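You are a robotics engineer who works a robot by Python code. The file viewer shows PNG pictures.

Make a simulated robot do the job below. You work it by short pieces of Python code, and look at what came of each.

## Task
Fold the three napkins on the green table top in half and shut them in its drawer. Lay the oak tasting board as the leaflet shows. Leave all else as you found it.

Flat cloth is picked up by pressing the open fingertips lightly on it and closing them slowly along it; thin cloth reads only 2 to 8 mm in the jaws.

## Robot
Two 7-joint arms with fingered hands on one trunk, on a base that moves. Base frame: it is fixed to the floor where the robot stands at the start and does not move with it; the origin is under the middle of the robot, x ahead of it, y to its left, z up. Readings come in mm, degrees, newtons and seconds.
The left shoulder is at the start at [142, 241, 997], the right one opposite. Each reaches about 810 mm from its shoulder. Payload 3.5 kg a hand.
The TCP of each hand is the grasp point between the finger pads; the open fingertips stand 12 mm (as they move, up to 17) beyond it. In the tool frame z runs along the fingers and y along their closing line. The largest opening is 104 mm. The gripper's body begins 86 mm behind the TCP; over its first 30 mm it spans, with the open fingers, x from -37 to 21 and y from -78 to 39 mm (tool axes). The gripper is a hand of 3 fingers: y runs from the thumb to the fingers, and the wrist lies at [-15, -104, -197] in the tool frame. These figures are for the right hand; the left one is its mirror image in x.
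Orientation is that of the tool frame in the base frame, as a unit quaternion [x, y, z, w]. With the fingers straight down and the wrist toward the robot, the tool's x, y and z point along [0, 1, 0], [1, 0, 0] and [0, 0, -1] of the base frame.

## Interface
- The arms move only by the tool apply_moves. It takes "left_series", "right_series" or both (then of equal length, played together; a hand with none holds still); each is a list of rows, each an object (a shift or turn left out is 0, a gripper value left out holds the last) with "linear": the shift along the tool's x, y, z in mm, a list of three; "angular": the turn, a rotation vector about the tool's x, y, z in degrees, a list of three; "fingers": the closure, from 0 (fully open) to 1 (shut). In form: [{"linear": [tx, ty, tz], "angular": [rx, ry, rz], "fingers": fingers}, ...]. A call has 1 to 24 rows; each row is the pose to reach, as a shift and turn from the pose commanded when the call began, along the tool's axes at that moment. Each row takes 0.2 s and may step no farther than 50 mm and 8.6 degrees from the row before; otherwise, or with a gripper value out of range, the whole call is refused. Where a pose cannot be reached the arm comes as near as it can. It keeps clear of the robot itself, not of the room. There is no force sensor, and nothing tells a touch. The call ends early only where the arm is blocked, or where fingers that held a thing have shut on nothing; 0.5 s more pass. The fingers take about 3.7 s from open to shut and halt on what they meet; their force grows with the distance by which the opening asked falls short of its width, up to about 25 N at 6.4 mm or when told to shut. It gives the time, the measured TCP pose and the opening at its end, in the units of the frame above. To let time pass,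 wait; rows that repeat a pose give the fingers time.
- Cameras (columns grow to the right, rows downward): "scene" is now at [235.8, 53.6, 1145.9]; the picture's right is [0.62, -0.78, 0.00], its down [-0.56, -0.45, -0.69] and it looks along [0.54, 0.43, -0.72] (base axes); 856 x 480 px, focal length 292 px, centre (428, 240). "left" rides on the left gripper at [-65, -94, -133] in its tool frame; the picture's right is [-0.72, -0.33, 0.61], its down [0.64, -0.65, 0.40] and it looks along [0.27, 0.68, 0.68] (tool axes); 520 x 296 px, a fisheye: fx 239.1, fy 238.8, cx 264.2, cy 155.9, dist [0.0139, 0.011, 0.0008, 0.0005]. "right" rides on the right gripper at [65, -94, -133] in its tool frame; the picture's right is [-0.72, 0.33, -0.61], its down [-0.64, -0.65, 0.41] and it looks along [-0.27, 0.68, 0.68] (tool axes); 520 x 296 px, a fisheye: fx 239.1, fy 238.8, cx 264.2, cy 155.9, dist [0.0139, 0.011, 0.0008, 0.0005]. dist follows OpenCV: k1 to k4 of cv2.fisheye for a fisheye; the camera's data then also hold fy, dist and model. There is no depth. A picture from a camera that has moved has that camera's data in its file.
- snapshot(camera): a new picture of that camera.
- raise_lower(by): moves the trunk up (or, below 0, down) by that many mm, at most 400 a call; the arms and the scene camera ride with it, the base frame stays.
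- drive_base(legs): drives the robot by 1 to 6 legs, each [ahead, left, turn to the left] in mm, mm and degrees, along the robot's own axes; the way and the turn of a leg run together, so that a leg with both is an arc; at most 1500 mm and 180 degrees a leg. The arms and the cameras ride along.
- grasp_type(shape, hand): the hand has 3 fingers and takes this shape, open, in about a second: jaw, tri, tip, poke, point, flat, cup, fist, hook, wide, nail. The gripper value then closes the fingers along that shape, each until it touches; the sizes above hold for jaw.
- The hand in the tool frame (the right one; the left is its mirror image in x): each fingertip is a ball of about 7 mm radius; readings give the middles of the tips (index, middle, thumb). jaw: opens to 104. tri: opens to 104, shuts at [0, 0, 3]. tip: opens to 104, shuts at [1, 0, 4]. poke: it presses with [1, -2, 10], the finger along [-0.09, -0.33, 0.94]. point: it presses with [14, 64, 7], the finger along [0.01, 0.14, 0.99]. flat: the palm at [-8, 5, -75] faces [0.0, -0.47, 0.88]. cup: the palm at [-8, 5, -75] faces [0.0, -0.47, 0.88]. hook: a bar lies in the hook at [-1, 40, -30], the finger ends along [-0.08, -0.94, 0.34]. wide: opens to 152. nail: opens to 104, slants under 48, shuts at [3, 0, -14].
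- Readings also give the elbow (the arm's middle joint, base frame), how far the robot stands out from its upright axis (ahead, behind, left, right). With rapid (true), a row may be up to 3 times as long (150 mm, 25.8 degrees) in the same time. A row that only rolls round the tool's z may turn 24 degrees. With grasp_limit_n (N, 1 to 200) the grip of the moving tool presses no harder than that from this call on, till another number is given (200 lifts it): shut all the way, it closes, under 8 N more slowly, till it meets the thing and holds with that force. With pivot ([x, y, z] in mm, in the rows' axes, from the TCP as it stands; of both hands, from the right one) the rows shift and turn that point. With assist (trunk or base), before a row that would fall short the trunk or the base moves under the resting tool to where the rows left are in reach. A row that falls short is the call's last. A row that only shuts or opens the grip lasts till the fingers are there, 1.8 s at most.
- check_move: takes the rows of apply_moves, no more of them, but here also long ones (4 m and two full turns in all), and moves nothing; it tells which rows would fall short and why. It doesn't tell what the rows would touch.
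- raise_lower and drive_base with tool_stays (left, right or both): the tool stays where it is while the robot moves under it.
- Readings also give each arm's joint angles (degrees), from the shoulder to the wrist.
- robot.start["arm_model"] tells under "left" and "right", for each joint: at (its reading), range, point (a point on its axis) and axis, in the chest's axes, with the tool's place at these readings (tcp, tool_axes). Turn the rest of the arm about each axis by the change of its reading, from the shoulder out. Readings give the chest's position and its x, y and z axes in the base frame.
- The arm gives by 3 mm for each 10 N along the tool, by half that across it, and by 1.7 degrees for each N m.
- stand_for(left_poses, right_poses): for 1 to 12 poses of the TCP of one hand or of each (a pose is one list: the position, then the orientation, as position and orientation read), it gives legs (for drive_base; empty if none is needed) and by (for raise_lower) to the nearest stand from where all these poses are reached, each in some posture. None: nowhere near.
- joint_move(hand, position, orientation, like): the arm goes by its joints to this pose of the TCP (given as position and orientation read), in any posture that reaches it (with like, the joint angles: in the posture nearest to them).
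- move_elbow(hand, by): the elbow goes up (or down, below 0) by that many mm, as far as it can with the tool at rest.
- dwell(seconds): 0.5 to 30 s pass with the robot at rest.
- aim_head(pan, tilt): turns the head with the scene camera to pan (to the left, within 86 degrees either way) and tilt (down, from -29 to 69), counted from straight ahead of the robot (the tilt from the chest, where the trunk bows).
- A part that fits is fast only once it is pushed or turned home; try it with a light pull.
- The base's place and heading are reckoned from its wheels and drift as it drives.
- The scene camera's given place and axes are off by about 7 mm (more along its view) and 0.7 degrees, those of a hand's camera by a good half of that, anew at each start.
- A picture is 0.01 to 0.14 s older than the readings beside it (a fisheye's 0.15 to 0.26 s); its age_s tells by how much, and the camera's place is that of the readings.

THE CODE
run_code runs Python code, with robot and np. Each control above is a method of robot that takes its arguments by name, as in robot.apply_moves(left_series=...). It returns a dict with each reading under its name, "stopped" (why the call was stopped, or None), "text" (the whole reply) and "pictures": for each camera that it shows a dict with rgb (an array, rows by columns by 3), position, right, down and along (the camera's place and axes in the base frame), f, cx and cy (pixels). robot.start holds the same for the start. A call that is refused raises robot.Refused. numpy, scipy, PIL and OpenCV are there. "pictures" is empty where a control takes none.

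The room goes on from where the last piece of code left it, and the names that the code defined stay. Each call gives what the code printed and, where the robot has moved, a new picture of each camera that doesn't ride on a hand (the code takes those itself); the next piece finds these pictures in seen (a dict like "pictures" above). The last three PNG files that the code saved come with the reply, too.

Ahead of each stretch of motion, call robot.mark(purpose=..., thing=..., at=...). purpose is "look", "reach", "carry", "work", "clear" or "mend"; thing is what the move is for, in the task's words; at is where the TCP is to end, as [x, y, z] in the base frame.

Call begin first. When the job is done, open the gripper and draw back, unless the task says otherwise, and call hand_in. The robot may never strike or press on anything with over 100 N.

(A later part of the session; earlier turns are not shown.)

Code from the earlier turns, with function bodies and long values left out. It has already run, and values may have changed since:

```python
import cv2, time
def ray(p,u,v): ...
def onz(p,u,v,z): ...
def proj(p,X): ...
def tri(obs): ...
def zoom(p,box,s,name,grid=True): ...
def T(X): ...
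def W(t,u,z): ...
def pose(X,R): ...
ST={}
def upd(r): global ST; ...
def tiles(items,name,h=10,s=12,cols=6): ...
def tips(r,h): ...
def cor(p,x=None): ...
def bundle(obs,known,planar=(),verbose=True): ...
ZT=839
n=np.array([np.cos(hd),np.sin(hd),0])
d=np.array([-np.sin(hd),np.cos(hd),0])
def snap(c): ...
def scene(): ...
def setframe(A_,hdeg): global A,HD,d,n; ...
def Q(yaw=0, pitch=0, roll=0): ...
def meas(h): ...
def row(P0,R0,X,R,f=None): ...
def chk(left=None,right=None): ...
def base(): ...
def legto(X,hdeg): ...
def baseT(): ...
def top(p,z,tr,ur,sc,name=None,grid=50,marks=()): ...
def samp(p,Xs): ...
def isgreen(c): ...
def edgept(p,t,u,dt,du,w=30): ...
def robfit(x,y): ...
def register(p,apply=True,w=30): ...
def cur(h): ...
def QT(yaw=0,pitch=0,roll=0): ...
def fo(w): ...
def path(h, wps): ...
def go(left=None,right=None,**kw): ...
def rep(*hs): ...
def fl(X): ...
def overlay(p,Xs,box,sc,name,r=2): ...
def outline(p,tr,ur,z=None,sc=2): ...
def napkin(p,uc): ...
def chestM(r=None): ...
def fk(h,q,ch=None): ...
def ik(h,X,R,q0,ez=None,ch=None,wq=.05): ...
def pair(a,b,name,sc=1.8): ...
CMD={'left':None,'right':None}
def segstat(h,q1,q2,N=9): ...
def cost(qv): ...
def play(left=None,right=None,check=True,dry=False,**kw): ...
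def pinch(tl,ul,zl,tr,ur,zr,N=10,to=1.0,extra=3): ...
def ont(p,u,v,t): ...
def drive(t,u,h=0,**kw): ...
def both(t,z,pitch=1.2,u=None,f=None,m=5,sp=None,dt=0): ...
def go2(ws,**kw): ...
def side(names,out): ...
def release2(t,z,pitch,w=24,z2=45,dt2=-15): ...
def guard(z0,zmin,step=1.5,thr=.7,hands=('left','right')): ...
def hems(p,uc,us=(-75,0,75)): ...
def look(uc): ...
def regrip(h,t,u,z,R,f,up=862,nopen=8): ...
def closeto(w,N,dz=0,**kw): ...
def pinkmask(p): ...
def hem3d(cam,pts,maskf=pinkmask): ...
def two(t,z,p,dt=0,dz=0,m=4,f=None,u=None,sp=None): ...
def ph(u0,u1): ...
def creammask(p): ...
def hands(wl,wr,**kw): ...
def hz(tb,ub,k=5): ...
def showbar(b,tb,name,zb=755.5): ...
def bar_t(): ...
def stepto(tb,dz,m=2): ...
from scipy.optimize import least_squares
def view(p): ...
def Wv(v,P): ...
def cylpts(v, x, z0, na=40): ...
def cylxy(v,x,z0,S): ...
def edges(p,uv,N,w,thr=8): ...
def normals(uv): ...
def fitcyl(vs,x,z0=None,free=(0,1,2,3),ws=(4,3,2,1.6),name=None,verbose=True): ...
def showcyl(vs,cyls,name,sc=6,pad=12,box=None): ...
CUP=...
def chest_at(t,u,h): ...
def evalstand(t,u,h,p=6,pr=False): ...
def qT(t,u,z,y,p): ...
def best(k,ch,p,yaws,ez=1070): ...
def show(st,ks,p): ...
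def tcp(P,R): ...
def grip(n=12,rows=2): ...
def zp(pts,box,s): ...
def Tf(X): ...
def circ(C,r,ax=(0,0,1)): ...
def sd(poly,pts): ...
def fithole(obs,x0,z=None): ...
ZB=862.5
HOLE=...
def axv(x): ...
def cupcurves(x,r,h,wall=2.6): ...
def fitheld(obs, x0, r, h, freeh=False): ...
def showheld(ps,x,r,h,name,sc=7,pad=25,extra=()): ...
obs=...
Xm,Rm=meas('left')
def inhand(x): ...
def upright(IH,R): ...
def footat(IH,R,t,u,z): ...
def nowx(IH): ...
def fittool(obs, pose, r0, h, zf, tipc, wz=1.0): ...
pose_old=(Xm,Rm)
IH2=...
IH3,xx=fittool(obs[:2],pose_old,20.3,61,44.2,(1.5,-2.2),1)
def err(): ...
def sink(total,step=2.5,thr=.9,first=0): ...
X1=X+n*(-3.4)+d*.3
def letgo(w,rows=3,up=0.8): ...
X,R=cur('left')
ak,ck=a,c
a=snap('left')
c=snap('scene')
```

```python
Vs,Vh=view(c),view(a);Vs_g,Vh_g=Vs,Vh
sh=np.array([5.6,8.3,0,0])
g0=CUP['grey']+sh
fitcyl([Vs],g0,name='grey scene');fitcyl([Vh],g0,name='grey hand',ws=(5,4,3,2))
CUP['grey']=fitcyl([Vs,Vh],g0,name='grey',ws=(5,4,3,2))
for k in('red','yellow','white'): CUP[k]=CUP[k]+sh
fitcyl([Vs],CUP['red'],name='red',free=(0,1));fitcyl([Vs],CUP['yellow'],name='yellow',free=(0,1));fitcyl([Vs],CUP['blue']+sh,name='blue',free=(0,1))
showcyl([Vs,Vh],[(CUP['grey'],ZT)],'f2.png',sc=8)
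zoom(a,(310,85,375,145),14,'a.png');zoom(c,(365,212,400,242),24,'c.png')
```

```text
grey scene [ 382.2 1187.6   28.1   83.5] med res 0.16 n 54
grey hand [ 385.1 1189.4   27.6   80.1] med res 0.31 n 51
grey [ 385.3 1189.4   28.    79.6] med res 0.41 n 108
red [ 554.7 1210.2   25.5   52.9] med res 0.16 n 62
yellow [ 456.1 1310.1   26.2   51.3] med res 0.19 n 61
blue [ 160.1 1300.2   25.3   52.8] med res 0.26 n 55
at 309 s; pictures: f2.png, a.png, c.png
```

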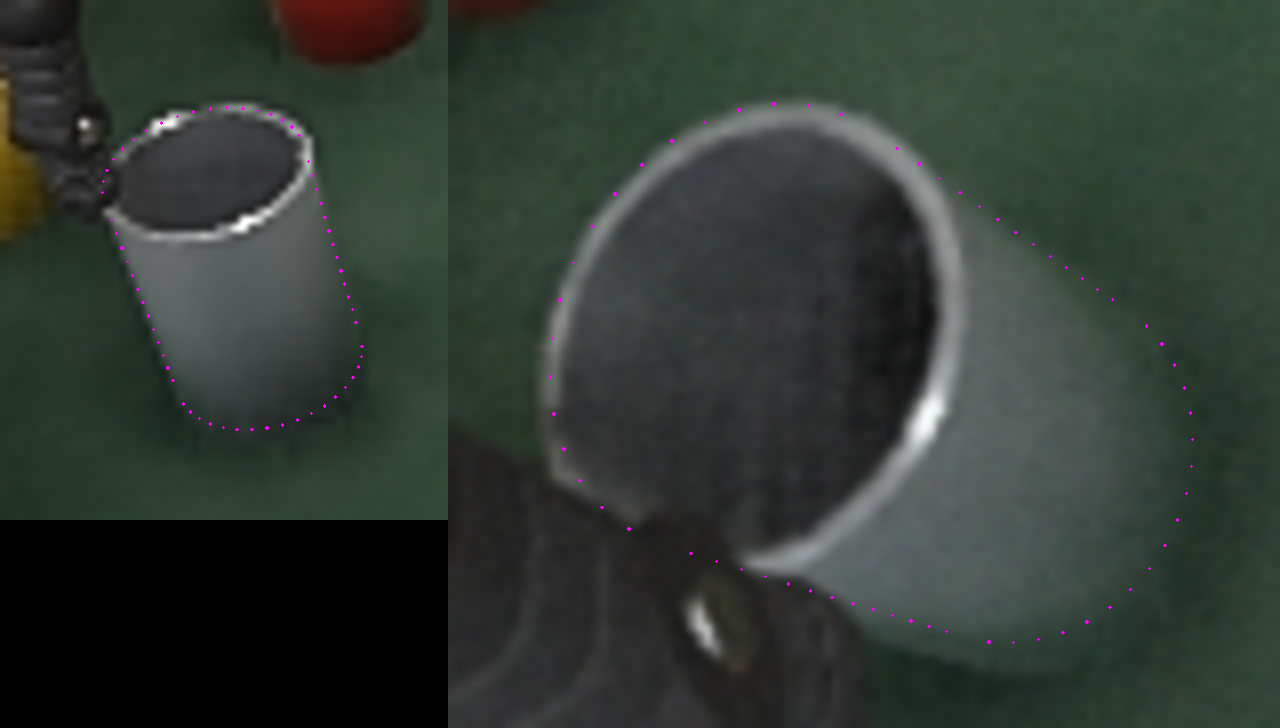

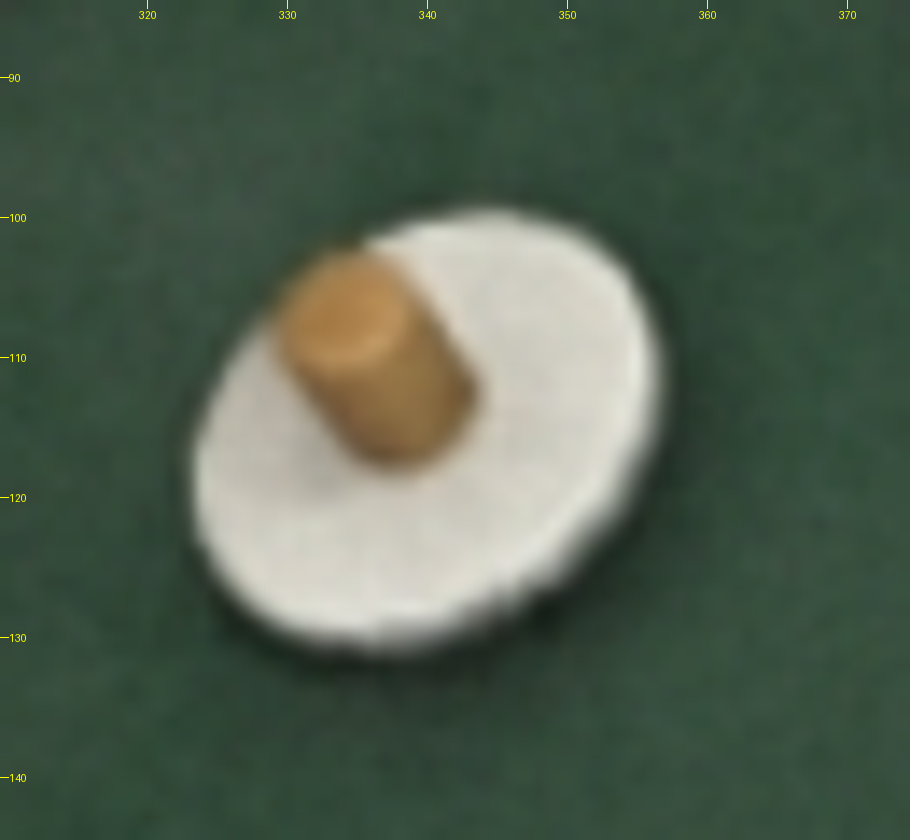

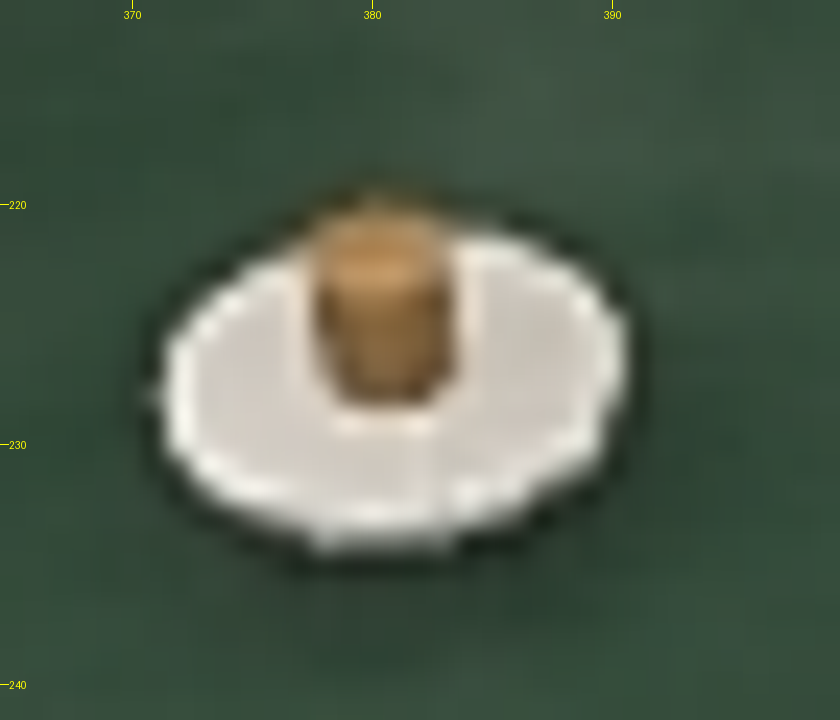

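```python
R=QT(-5,2);P=W(383,1188,903)
robot.mark(purpose='reach',thing='grey cup',at=fl(tcp(P,R)))
go(left=[(tcp(P+[0,0,45],R),R,None,2),(tcp(P,R),R,None,4)])
a0=snap('left')
grip(12,1)
a1=snap('left');zf=meas('left')[0][2]-ZT;tp=np.array(ST['left_fingertips']);print(zf,tp)
assert 48<ST['left_gripper_width']<60
robot.mark(purpose='carry',thing='grey cup',at=fl(W(*HOLE['grey'],919)))
X,_=cur('left')
go(left=[(X+[0,0,22],R,None,2),(W(395,1140,965),QT(-9,2),None,3),(W(450,930,968),QT(-25,2),None,8)])
a=snap('left');c=snap('scene');pair(a0,a1,'ab.png');zoom(a,(180,100,440,296),5.5,'a.png')
```

```text
left T [ 382.2 1186.7  906.9] w 79.6 err [0.1 0.2 0.4] [-0. -0. -0.] q [22.3, 103.2, -46.7, 114.3, 41.6, -36.5, 79.0] elb [ 100.  1369.3 1255. ] tips [[-5.9, 46.1, 4.5], [10.9, 45.9, 3.7], [0.2, -47.1, 2.8]]
t 310.2 chest z 1205.5
left T [ 381.9 1186.6  906.9] w 48.1 err [-0.1  0.   0.4] [-0. -0. -0.] q [22.3, 103.2, -46.7, 114.4, 41.6, -36.5, 79.0] elb [ 100.  1369.3 1255. ] tips [[-6.1, 28.8, 4.7], [12.1, 26.4, 4.1], [-0.1, -36.7, 3.0]]
t 312.4 chest z 1205.5
67.89999999999998 [[ -6.1  28.8   4.7]
 [ 12.1  26.4   4.1]
 [ -0.1 -36.7   3. ]]
left T [450.  929.8 968.4] w 47.7 err [ 0.  -0.2  0.4] [-0.1 -0.1  0.1] q [54.3, 46.8, -33.0, 93.4, 40.6, -78.2, 31.6] elb [ 196.4 1203.4 1072. ] tips [[-6.1, 28.8, 4.7], [12.1, 26.4, 4.1], [-0.1, -36.7, 3.0]]
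t 315.9 chest z 1205.5
at 316 s; pictures: scene, ab.png, a.png
```

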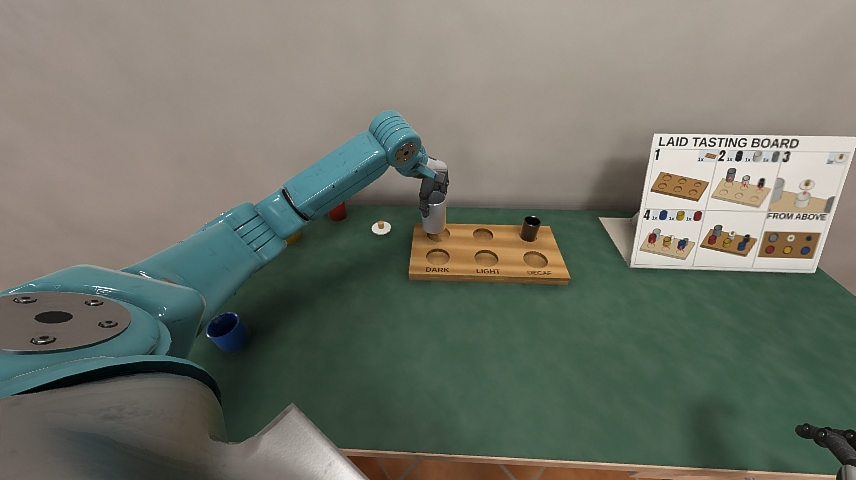

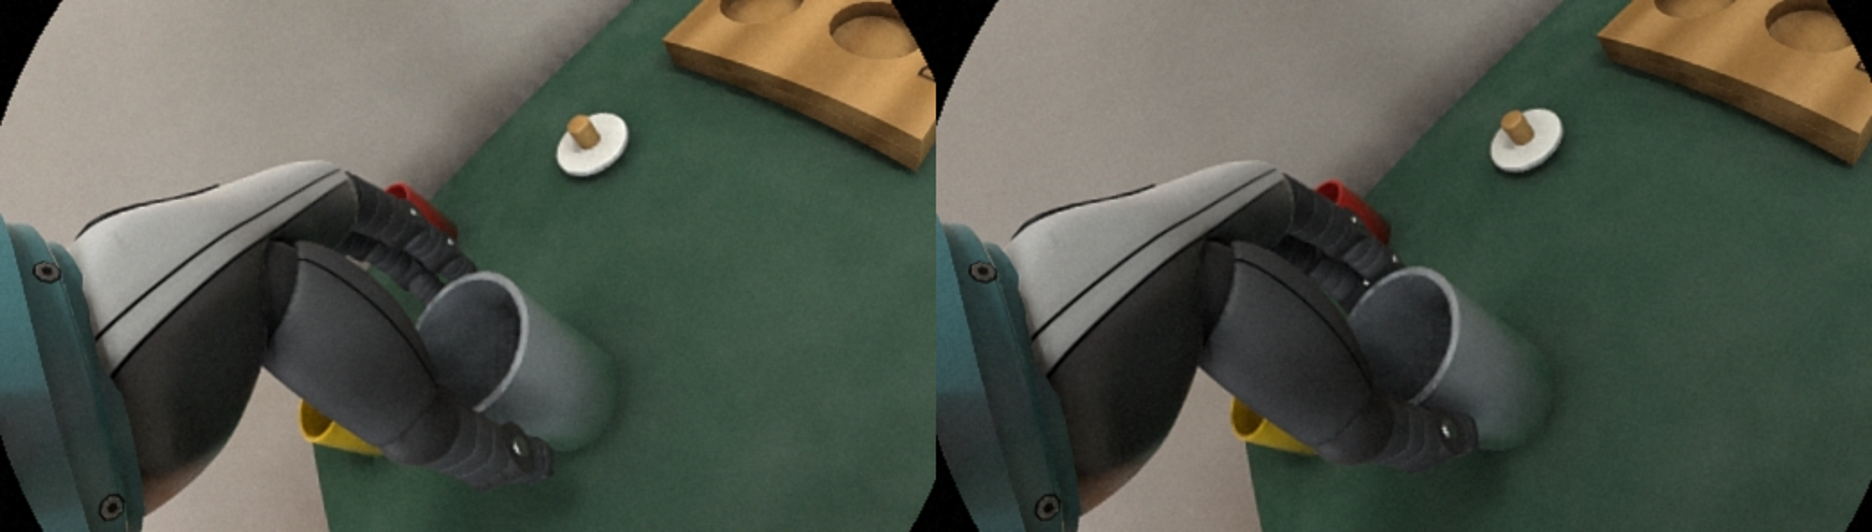

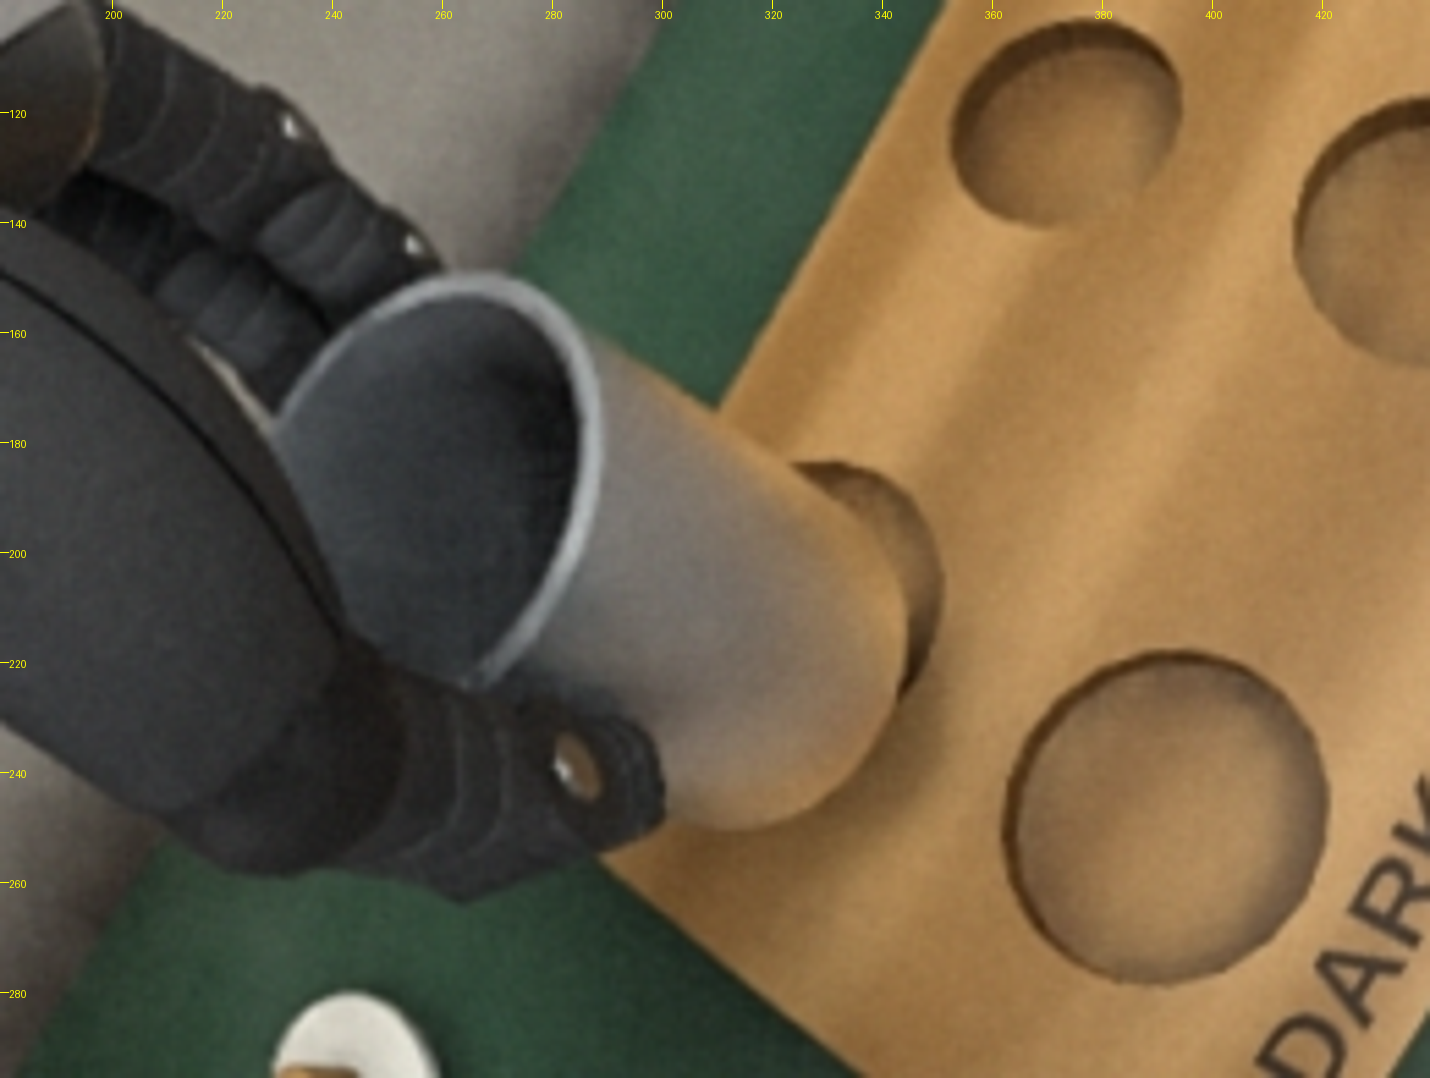

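```python
aold=a;a=snap('left');c=snap('scene')
sft,_=cv2.phaseCorrelate(*[cv2.cvtColor(p['rgb'][100:296,345:470],cv2.COLOR_RGB2GRAY).astype(np.float32) for p in(aold,a)]);print('shift',sft)
bh=(180,100)
obs=[(a,'sil',zp([(610,343),(660,376),(718,412),(790,464),(850,513),(890,570),(907,640),(899,700),(870,755),(820,802),(750,829),(680,823)],bh,5.5)),
(a,'rim',zp([(275,425),(315,352),(375,298),(430,274),(480,269),(540,288),(585,345),(602,420),(592,510),(562,590),(520,655)],bh,5.5)),
(a,'inner',zp([(400,308),(470,297),(530,320),(570,380),(580,450),(565,530),(525,610),(485,660)],bh,5.5))]
IH,xx=fittool(obs,meas('left'),28.3,84,68,(0.3,-3.6),1)
IHf,xf=fittool(obs,meas('left'),28.3,84,68,(0.3,-3.6),.01)
print(nowx(IH))
for k,q,r in[('grey',[(793,465),(835,460),(885,472),(925,515),(944,585),(932,650),(905,692)],30),
 ('red',[(1175,648),(1260,672),(1315,735),(1330,800),(1305,895),(1240,962),(1155,985),(1070,960),(1015,895),(1001,820),(1030,725),(1100,664)],28),
 ('white',[(1085,16),(1145,32),(1178,75),(1183,110),(1035,228),(975,200),(948,140),(970,75),(1025,28)],26)]:
    print(k,HOLE[k],fithole([(a,zp(q,bh,5.5)+sft)],[*HOLE[k],r],ZB))
showheld([a,c],nowx(IH),xx[5],xx[7],'f.png',sc=6,pad=18,extra=[circ(W(*HOLE['grey'],ZB),30.1)])
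```

```text
shift (0.5200181421860393, 0.03056883964289625)
foot [-2.7 -4.6 67.8] tilt [1.1 1.8] r,wall,h [29.2  3.3 85.2] res 0.41 centre [-1.5 -2.6  3.3]
foot [-3.4 -5.5 65.3] tilt [1.2 2. ] r,wall,h [29.   3.3 83.7] res 0.40 centre [-2.1 -3.4  3.3]
[446.9 928.2 900.5   0.2   1.2   3. ]
grey (465.0, 916.7) (array([463.8, 915.2,  29.5]), 0.19)
red (382.5, 916.4) (array([381.7, 915.1,  28.4]), 0.16)
white (465.6, 801.2) (array([465.6, 801.1,  26.4]), 0.15)
at 316 s; pictures: f.png
```

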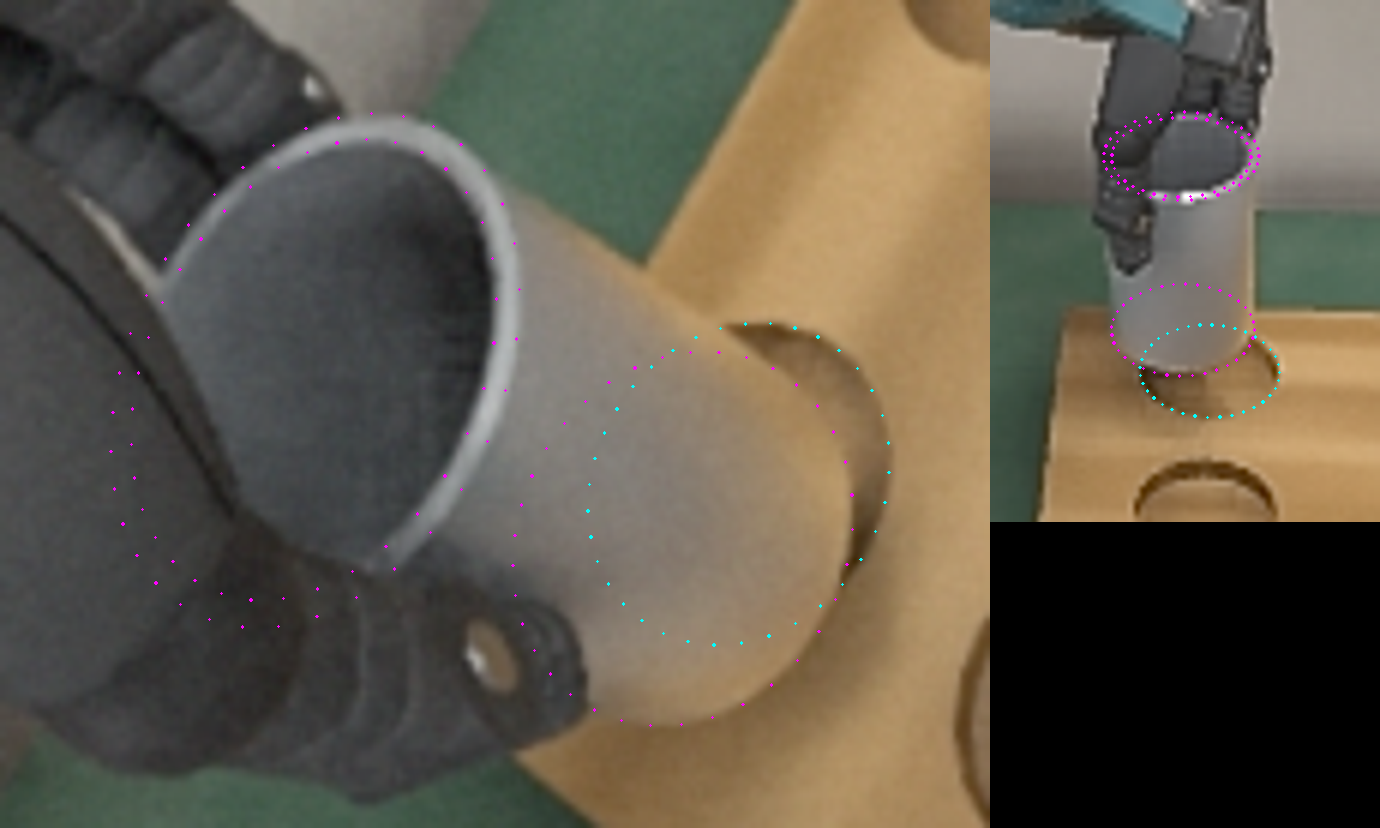

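```python
def blend(IH,IHf,w=.7):
    f=IH[0].copy();f[:2]=(1-w)*IH[0][:2]+w*IHf[0][:2];return (f,IHf[1])
def insert(IH,R,hole,zfloor=851.3,ztop=ZB,rows=4):
    R=upright(IH,R)
    go(left=[(footat(IH,R,*hole,ztop+12),R,None,rows),(footat(IH,R,*hole,ztop+2.5),R,None,2)])
    e=err();e[2]=0;fix=-(n*e[0]+d*e[1]) if np.linalg.norm(e)>.35 else 0
    go(left=[(footat(IH,R,*hole,ztop-3.5)+fix,R,None,2)],check=False)
    if err()[2]>1.1: print('rim contact',err());return False
    go(left=[(footat(IH,R,*hole,zfloor-1.2)+fix,R,None,2)],check=False)
    print('foot',nowx(IH),'err',err());return True
HOLE['grey']=(464.3,915.6);HOLE['red']=(381.9,915.4)
IHb=blend(IH,IHf)
robot.mark(purpose='carry',thing='grey cup',at=fl(footat(IHb,QT(-25,2),*HOLE['grey'],851)))
ok=insert(IHb,cur('left')[1],HOLE['grey'],rows=3)
a=snap('left');a=snap('left');c=snap('scene')
showheld([a,c],nowx(IHb),xx[5],xx[7],'f.png',sc=6,pad=18,extra=[circ(W(*HOLE['grey'],ZB),30.1)])
```

```text
left T [467.9 916.6 933.3] w 47.7 err [0.2 0.6 0.3] [0.2 0.  0.1] q [54.7, 42.4, -35.6, 85.3, 36.8, -73.4, 29.4] elb [ 196.9 1181.9 1062. ] tips [[-6.1, 28.8, 4.7], [10.7, 27.7, 4.2], [0.9, -37.0, 2.6]]
t 317.2 chest z 1205.4
left T [467.1 916.6 927. ] w 47.7 err [-0.4  1.3  0. ] [0.1 0.1 0.1] q [54.1, 42.3, -35.7, 85.2, 36.4, -72.7, 29.6] elb [ 196.  1182.2 1059. ] tips [[-6.1, 28.8, 4.7], [10.7, 27.7, 4.2], [0.9, -37.0, 2.6]]
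t 317.9 chest z 1205.4
left T [467.5 915.7 918.9] w 47.7 err [-0.   0.4  0.8] [0.1 0.1 0.1] q [53.4, 42.0, -35.9, 84.6, 35.8, -71.5, 29.6] elb [ 194.4 1180.7 1056. ] tips [[-6.1, 28.8, 4.7], [10.7, 27.7, 4.2], [0.9, -37.0, 2.6]]
t 318.6 chest z 1205.5
foot [464.  915.5 850.9   0.1  -0.2   3. ] err [-0.   0.4  0.8]
at 319 s; pictures: scene, f.png
```

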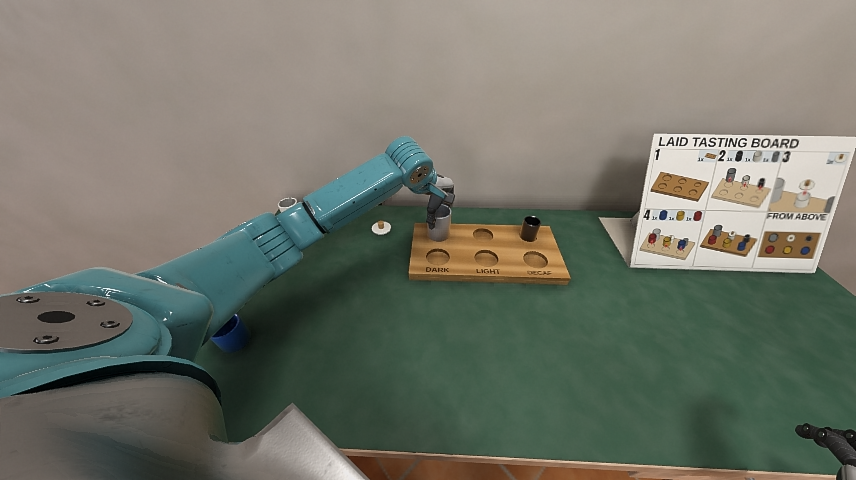

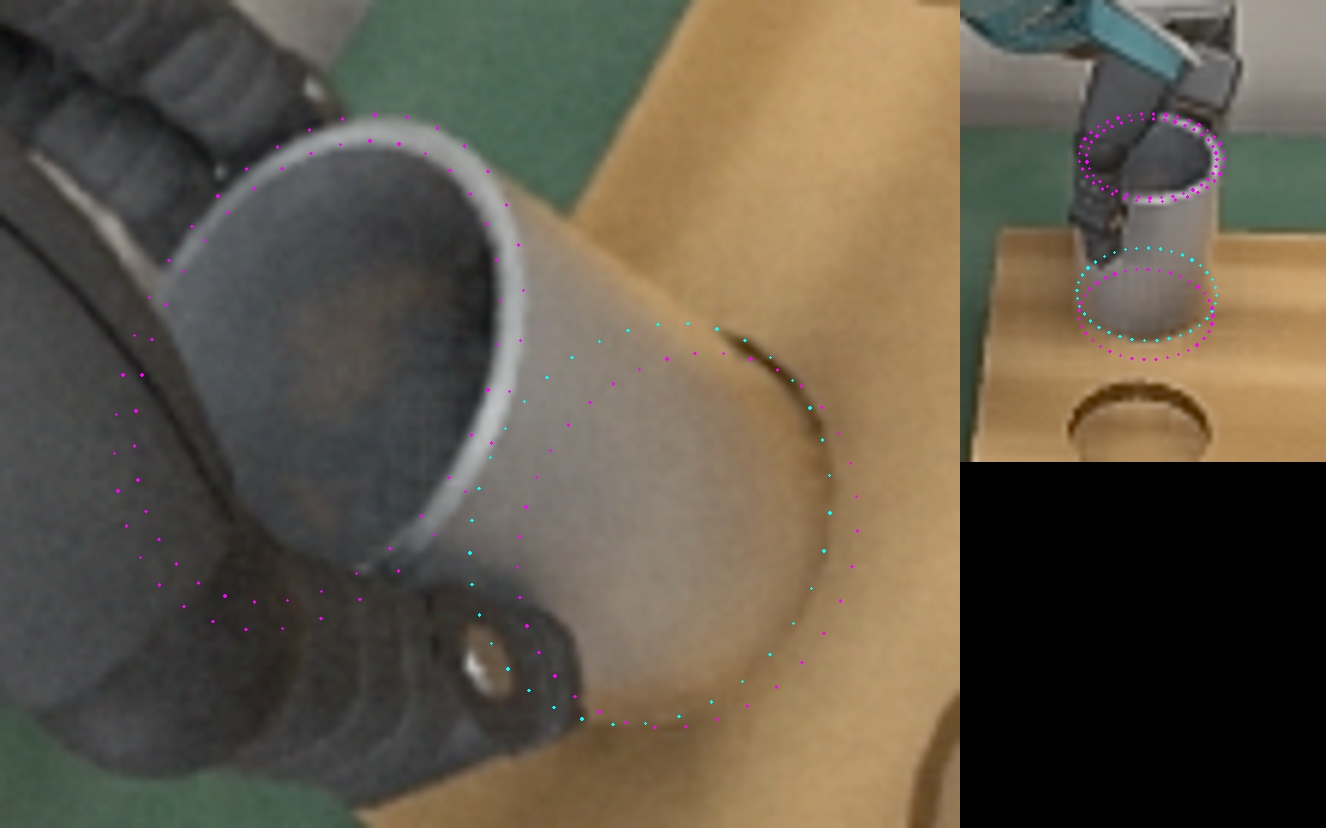

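```python
robot.mark(purpose='clear',thing='grey cup',at=fl(cur('left')[0]+[0,0,50]))
letgo(74,2,up=.5)
X,R=cur('left')
ws=[(X+[0,0,42],R,None,3),(W(480,1010,980),QT(-5,3),None,4),(W(530,1328,948),QT(54,5),fo(68),10)]
robot.mark(purpose='reach',thing='white pot',at=fl(W(542,1340,876)))
print(go(left=ws+[(W(542,1340,876),QT(54,5),None,4)],dry=True))
go(left=ws)
a=snap('left');a=snap('left');c=snap('scene');zoom(a,(200,100,460,296),5.5,'a.png')
```

```text
left T [467.3 915.7 919.2] w 74.0 err [-0.2  0.4  0.6] [0.2 0.  0.1] q [53.4, 42.0, -35.9, 84.6, 35.9, -71.6, 29.6] elb [ 194.4 1180.7 1056. ] tips [[-7.0, 44.4, 4.6], [10.8, 43.8, 3.8], [0.3, -43.8, 2.9]]
t 320.0 chest z 1205.5
left rows 21 max step 41.0 7.9
every row is in reach
True
left T [ 530.2 1328.5  948.5] w 68.2 err [0.2 0.5 0.5] [ 0.1 -0.  -0. ] q [47.1, 63.7, -20.9, 61.1, 22.9, -82.4, 68.5] elb [ 172.2 1284.9 1110. ] tips [[-5.9, 41.4, 4.5], [10.7, 41.0, 4.1], [-0.3, -41.5, 2.8]]
t 323.9 chest z 1204.8
at 324 s; pictures: scene, a.png
```

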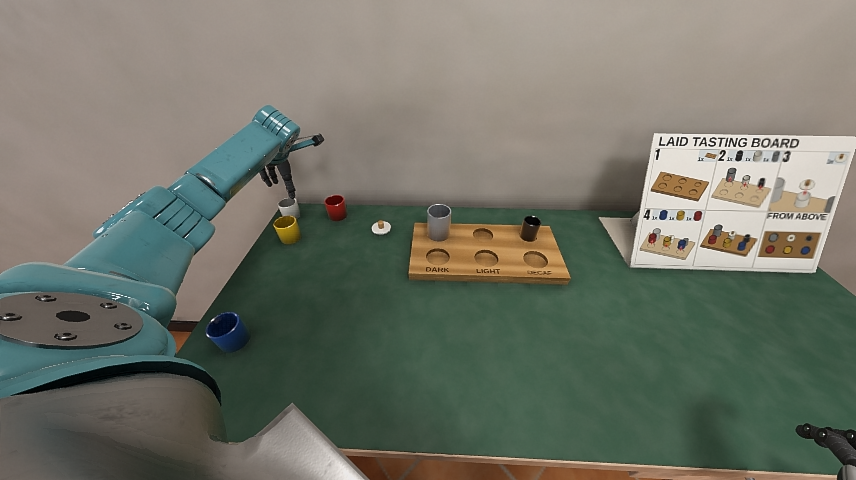

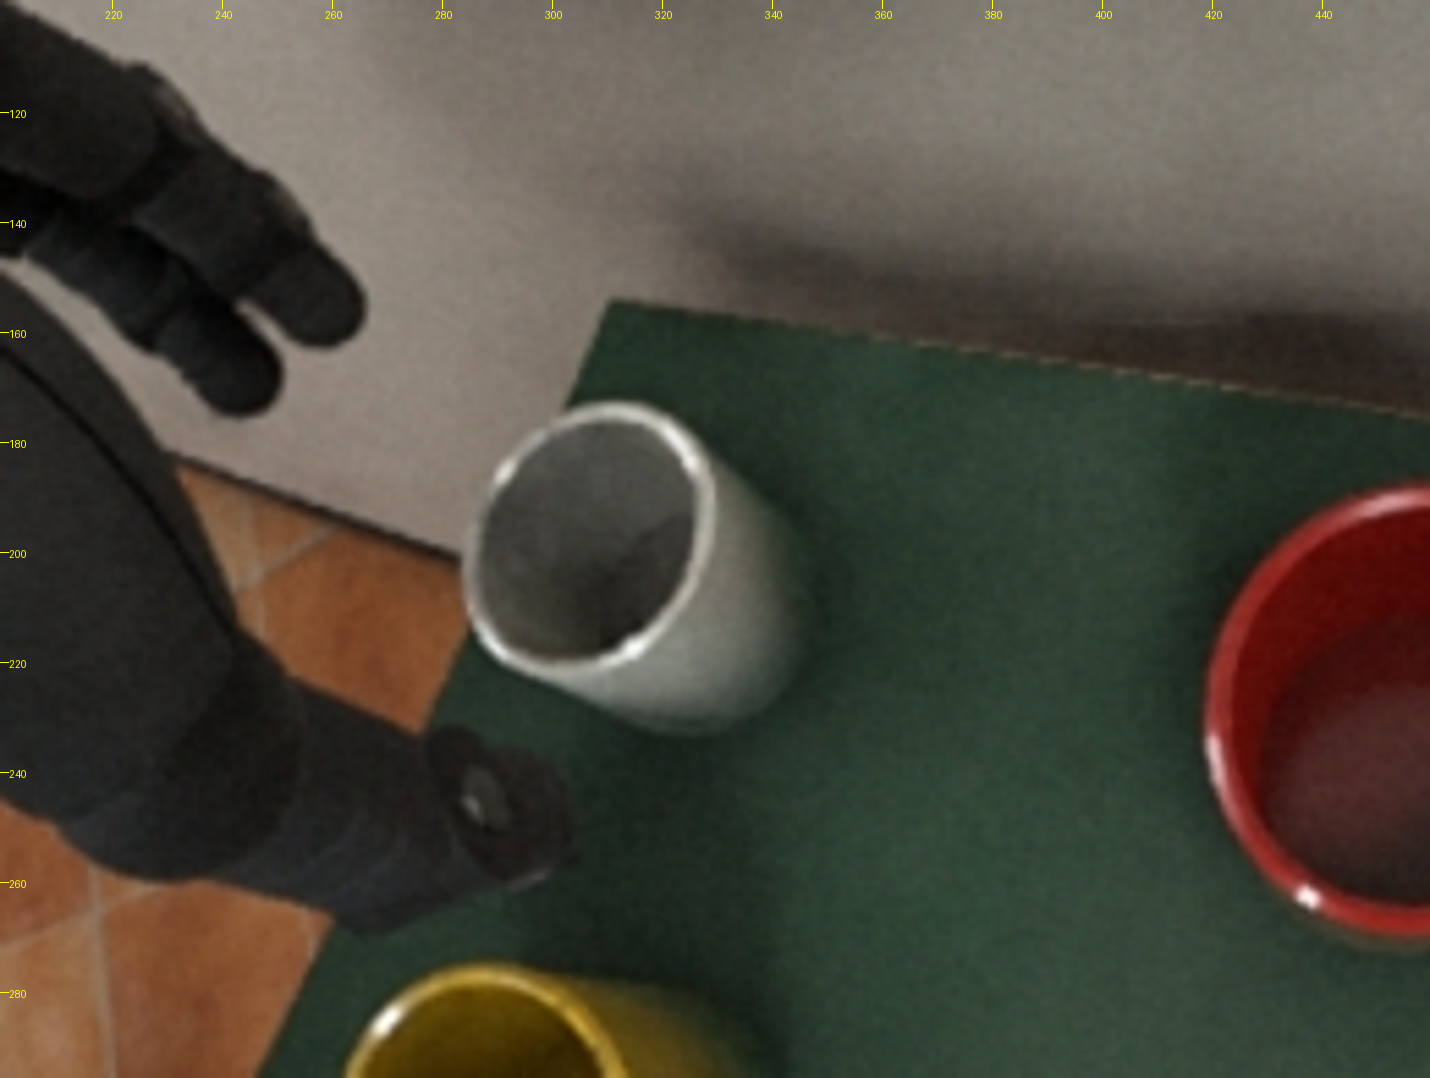

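```python
def fitstand(obs,x0,z0=None,fixh=None):
    z0=ZT if z0 is None else z0
    def f(x):
        h=fixh or x[3]
        b_,t_,i_=cupcurves([x[0],x[1],z0,0,0],x[2],h,x[4]);o=[[(x[4]-3)*.5,(x[3]-x0[3])*.05]]
        for p,kind,q in obs: o.append(sd(proj(p,{'sil':np.vstack([b_,t_]),'rim':t_,'inner':i_}[kind]),q))
        return np.concatenate(o)
    o=least_squares(f,list(x0)+[3.],loss='soft_l1',f_scale=.7);print(np.round(o.x,1),'res %.2f'%np.std(o.fun));return o.x
bh=(200,100)
ow=[(a,'rim',zp([(612,400),(665,413),(703,452),(717,505),(700,578),(650,645),(555,681),(490,652),(462,570),(490,478),(550,418)],bh,5.5)),
(a,'inner',zp([(610,420),(670,443),(697,510),(675,590),(620,645),(550,661),(495,630),(478,565),(510,480),(560,435)],bh,5.5)),
(a,'sil',zp([(560,683),(620,714),(690,736),(750,720),(800,660),(808,610),(770,528)],bh,5.5))]
xw=fitstand(ow,[542,1340,25,49])
fitcyl([view(c)],xw[:4],name='white scene',free=(0,1))
orr=[(a,'rim',zp([(1428,480),(1350,497),(1280,545),(1225,620),(1203,715),(1215,800),(1270,885),(1340,925),(1420,937)],bh,5.5))]
fitstand(orr,[555,1210,27,53],fixh=53)
print('wall/back edge',T(onz(a,*zp((610,300),bh,5.5),ZT)),T(onz(a,*zp((1420,412),bh,5.5),ZT)))
```

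```text
[ 549.1 1345.7   25.7   44.9    3.4] res 0.74
white scene [ 544.1 1342.3   25.7   44.9] med res 0.51 n 59
[ 557.  1209.4   27.9   53.     3. ] res 0.21
wall/back edge [ 611.9 1399.7  839. ] [ 615.9 1221.   839. ]
at 324 s; pictures: none, as the robot has not moved
```

```python
for h in(46,48,50,52): print(h,end=' ');fitstand(ow[:2],[546,1342,25.3,h],fixh=h)
zoom(c,(266,190,356,250),14,'c.png')
```

```text
46 [ 548.9 1344.9   25.7   46.     3.6] res 0.19
48 [ 548.6 1343.4   25.5   48.     3.5] res 0.18
50 [ 548.2 1341.8   25.2   50.     3.5] res 0.18
52 [ 547.9 1340.3   24.9   52.     3.5] res 0.18
at 324 s; pictures: c.png
```

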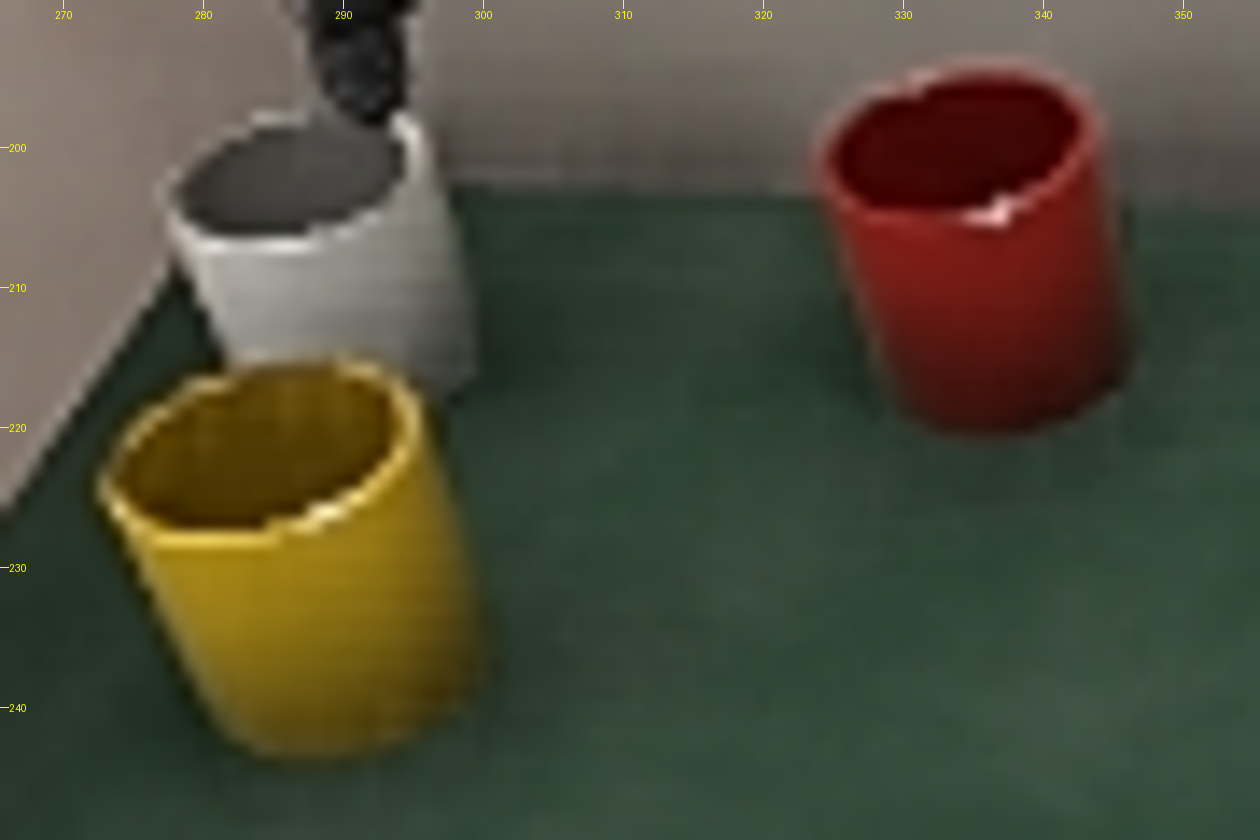

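```python
for z in(885,887,889): print(T(onz(c,286.4,202.2,z)))
G=np.array([.5,-1,3.5])
R=QT(54,4);P=W(548.2,1343,872)
robot.mark(purpose='reach',thing='white pot',at=fl(tcp(P,R)))
go(left=[(tcp(P+[0,0,40],R),R,None,2),(tcp(P,R),R,None,4)])
print(err())
assert np.linalg.norm(err())<1.5
grip(12,1)
a1=snap('left');zf=meas('left')[0][2]-ZT;tp=np.array(ST['left_fingertips']);print(zf,tp)
a=snap('left');zoom(a,(180,100,440,296),4,'a.png')
```

```text
[ 547.9 1343.9  885. ]
[ 545.2 1342.1  887. ]
[ 542.5 1340.3  889. ]
left T [ 548.8 1343.5  875.8] w 68.0 err [-0.2  0.2  0.2] [-0.2  0.2 -0. ] q [52.6, 55.3, -23.4, 39.6, 17.7, -67.1, 65.2] elb [ 189.6 1245.4 1093. ] tips [[-5.9, 41.4, 4.5], [10.7, 41.0, 4.1], [-0.3, -41.5, 2.8]]
t 325.3 chest z 1204.8
[-0.2  0.2  0.2]
left T [ 548.7 1343.8  876.3] w 40.3 err [-0.3  0.5  0.7] [-0.2  0.2 -0. ] q [52.6, 55.3, -23.4, 39.6, 17.7, -67.1, 65.2] elb [ 188.6 1245.8 1093. ] tips [[-6.2, 25.8, 3.9], [11.5, 24.0, 3.9], [0.2, -32.4, 3.3]]
t 327.4 chest z 1204.8
37.299999999999955 [[ -6.2  25.8   3.9]
 [ 11.5  24.    3.9]
 [  0.2 -32.4   3.3]]
at 327 s; pictures: scene, a.png
```

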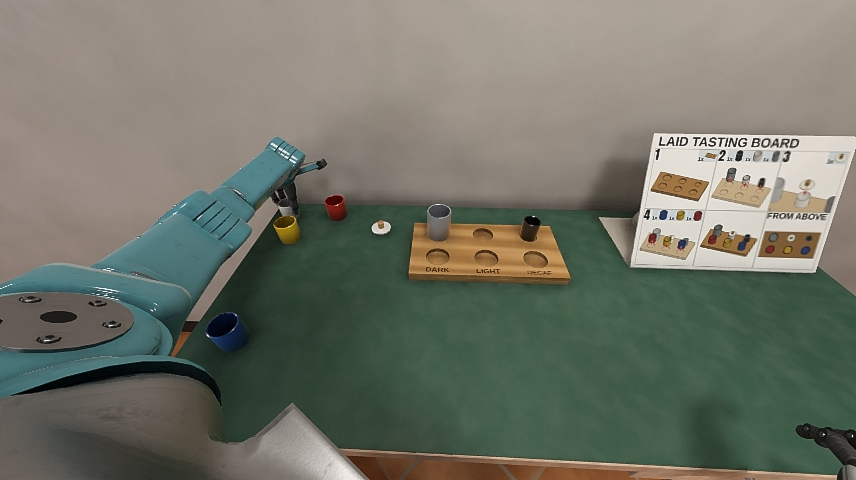

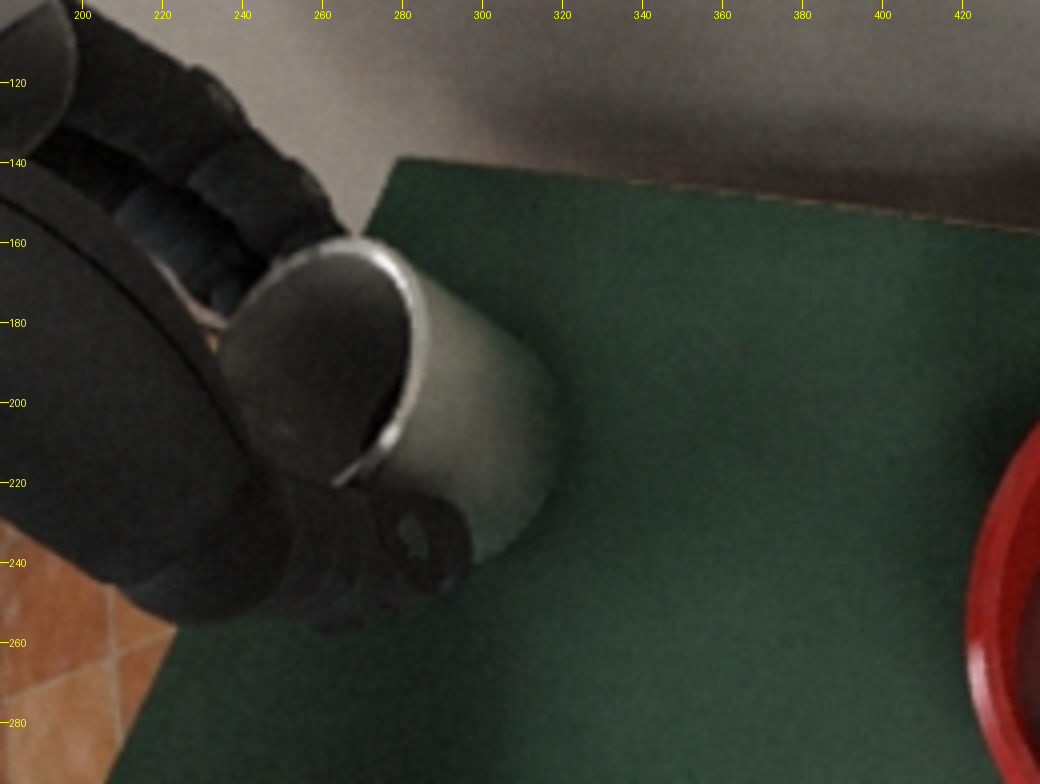

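```python
robot.mark(purpose='carry',thing='white pot',at=fl(W(*HOLE['white'],888)))
X,_=cur('left')
go(left=[(X+[0,0,22],R,None,2),(W(535,1325,955),QT(48,4),None,3),(W(440,1130,980),QT(14,3),None,6),(W(400,915,985),QT(-20,3),None,6),(W(440,812,965),QT(-30,3),None,3),(W(455,806,932),QT(-30,3),None,3)])
a=snap('left');a=snap('left');c=snap('scene');zoom(a,(180,100,440,296),5.5,'a.png')
```

```text
left T [454.7 806.6 932.8] w 39.8 err [-0.3  0.6  0.8] [0.1 0.1 0.2] q [62.7, 28.2, -41.7, 74.6, 32.0, -71.5, 29.4] elb [ 205.6 1098.7 1062. ] tips [[-6.2, 25.8, 3.9], [11.4, 23.9, 4.0], [0.2, -32.4, 3.3]]
t 332.4 chest z 1204.0
at 332 s; pictures: scene, a.png
```

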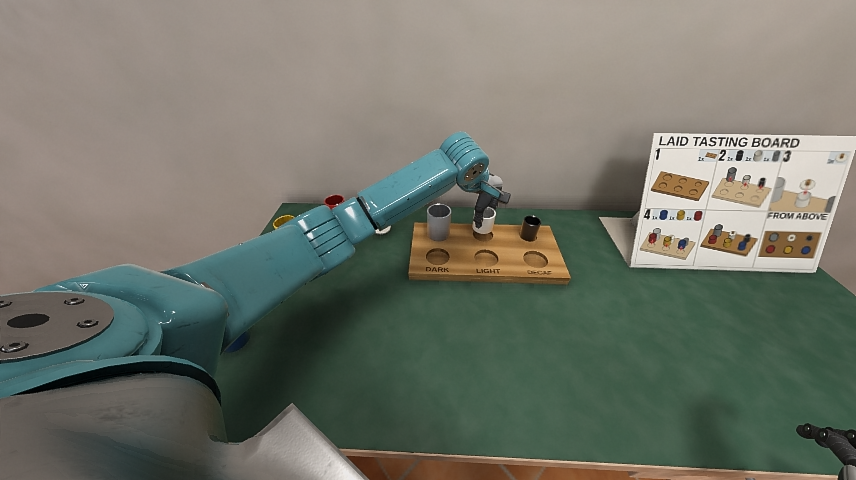

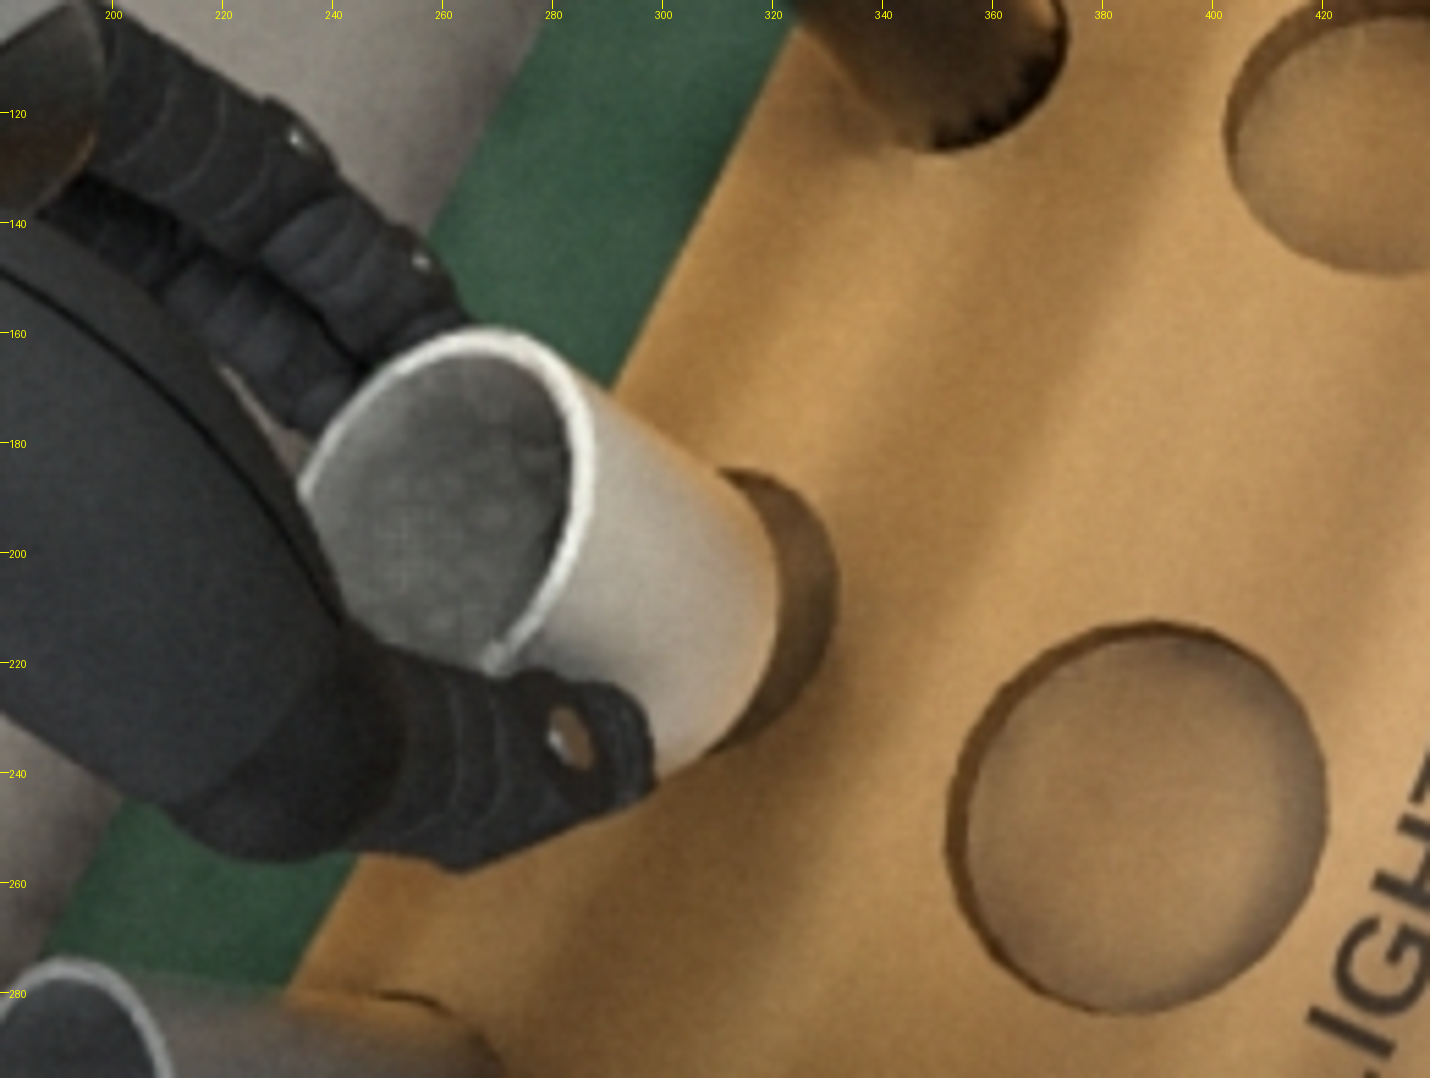

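```python
bh=(180,100)
obs=[(a,'sil',zp([(612,392),(660,427),(716,469),(752,510),(775,565),(778,615),(765,670),(740,715),(708,752),(665,777)],bh,5.5)),
(a,'rim',zp([(298,485),(330,420),(385,362),(440,333),(490,325),(545,345),(582,395),(595,465),(583,535),(552,602),(520,645)],bh,5.5)),
(a,'inner',zp([(345,430),(400,375),(480,353),(535,370),(565,420),(572,480),(555,545),(520,615)],bh,5.5))]
IH,xx=fittool(obs,meas('left'),25.4,47,37,(-.3,-3.1),1)
IHf,xf=fittool(obs,meas('left'),25.4,47,37,(-.3,-3.1),.01)
for k,q,r in[('white',[(718,468),(760,472),(805,500),(833,555),(838,610),(820,668),(775,720),(720,750)],26.4),
 ('yellow',[(1155,617),(1240,643),(1305,712),(1330,800),(1305,895),(1230,980),(1125,1016),(1030,990),(965,915),(944,825),(975,720),(1060,642)],28)]:
    print(k,HOLE[k],fithole([(a,zp(q,bh,5.5))],[*HOLE[k],r],ZB))
```

```text
foot [ 0.6 -3.8 36.6] tilt [-0.9  3.2] r,wall,h [25.   3.3 47.5] res 0.35 centre [ 0.1 -1.9  3.3]
foot [ 0.  -5.1 33.6] tilt [-0.5  3.9] r,wall,h [25.1  3.3 45.4] res 0.29 centre [-0.2 -3.   3.3]
white (465.6, 801.2) (array([465.7, 801.2,  25.9]), 0.18)
yellow (383.3, 801.0) (array([383.1, 800.6,  28.2]), 0.25)
at 332 s; pictures: none, as the robot has not moved
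```

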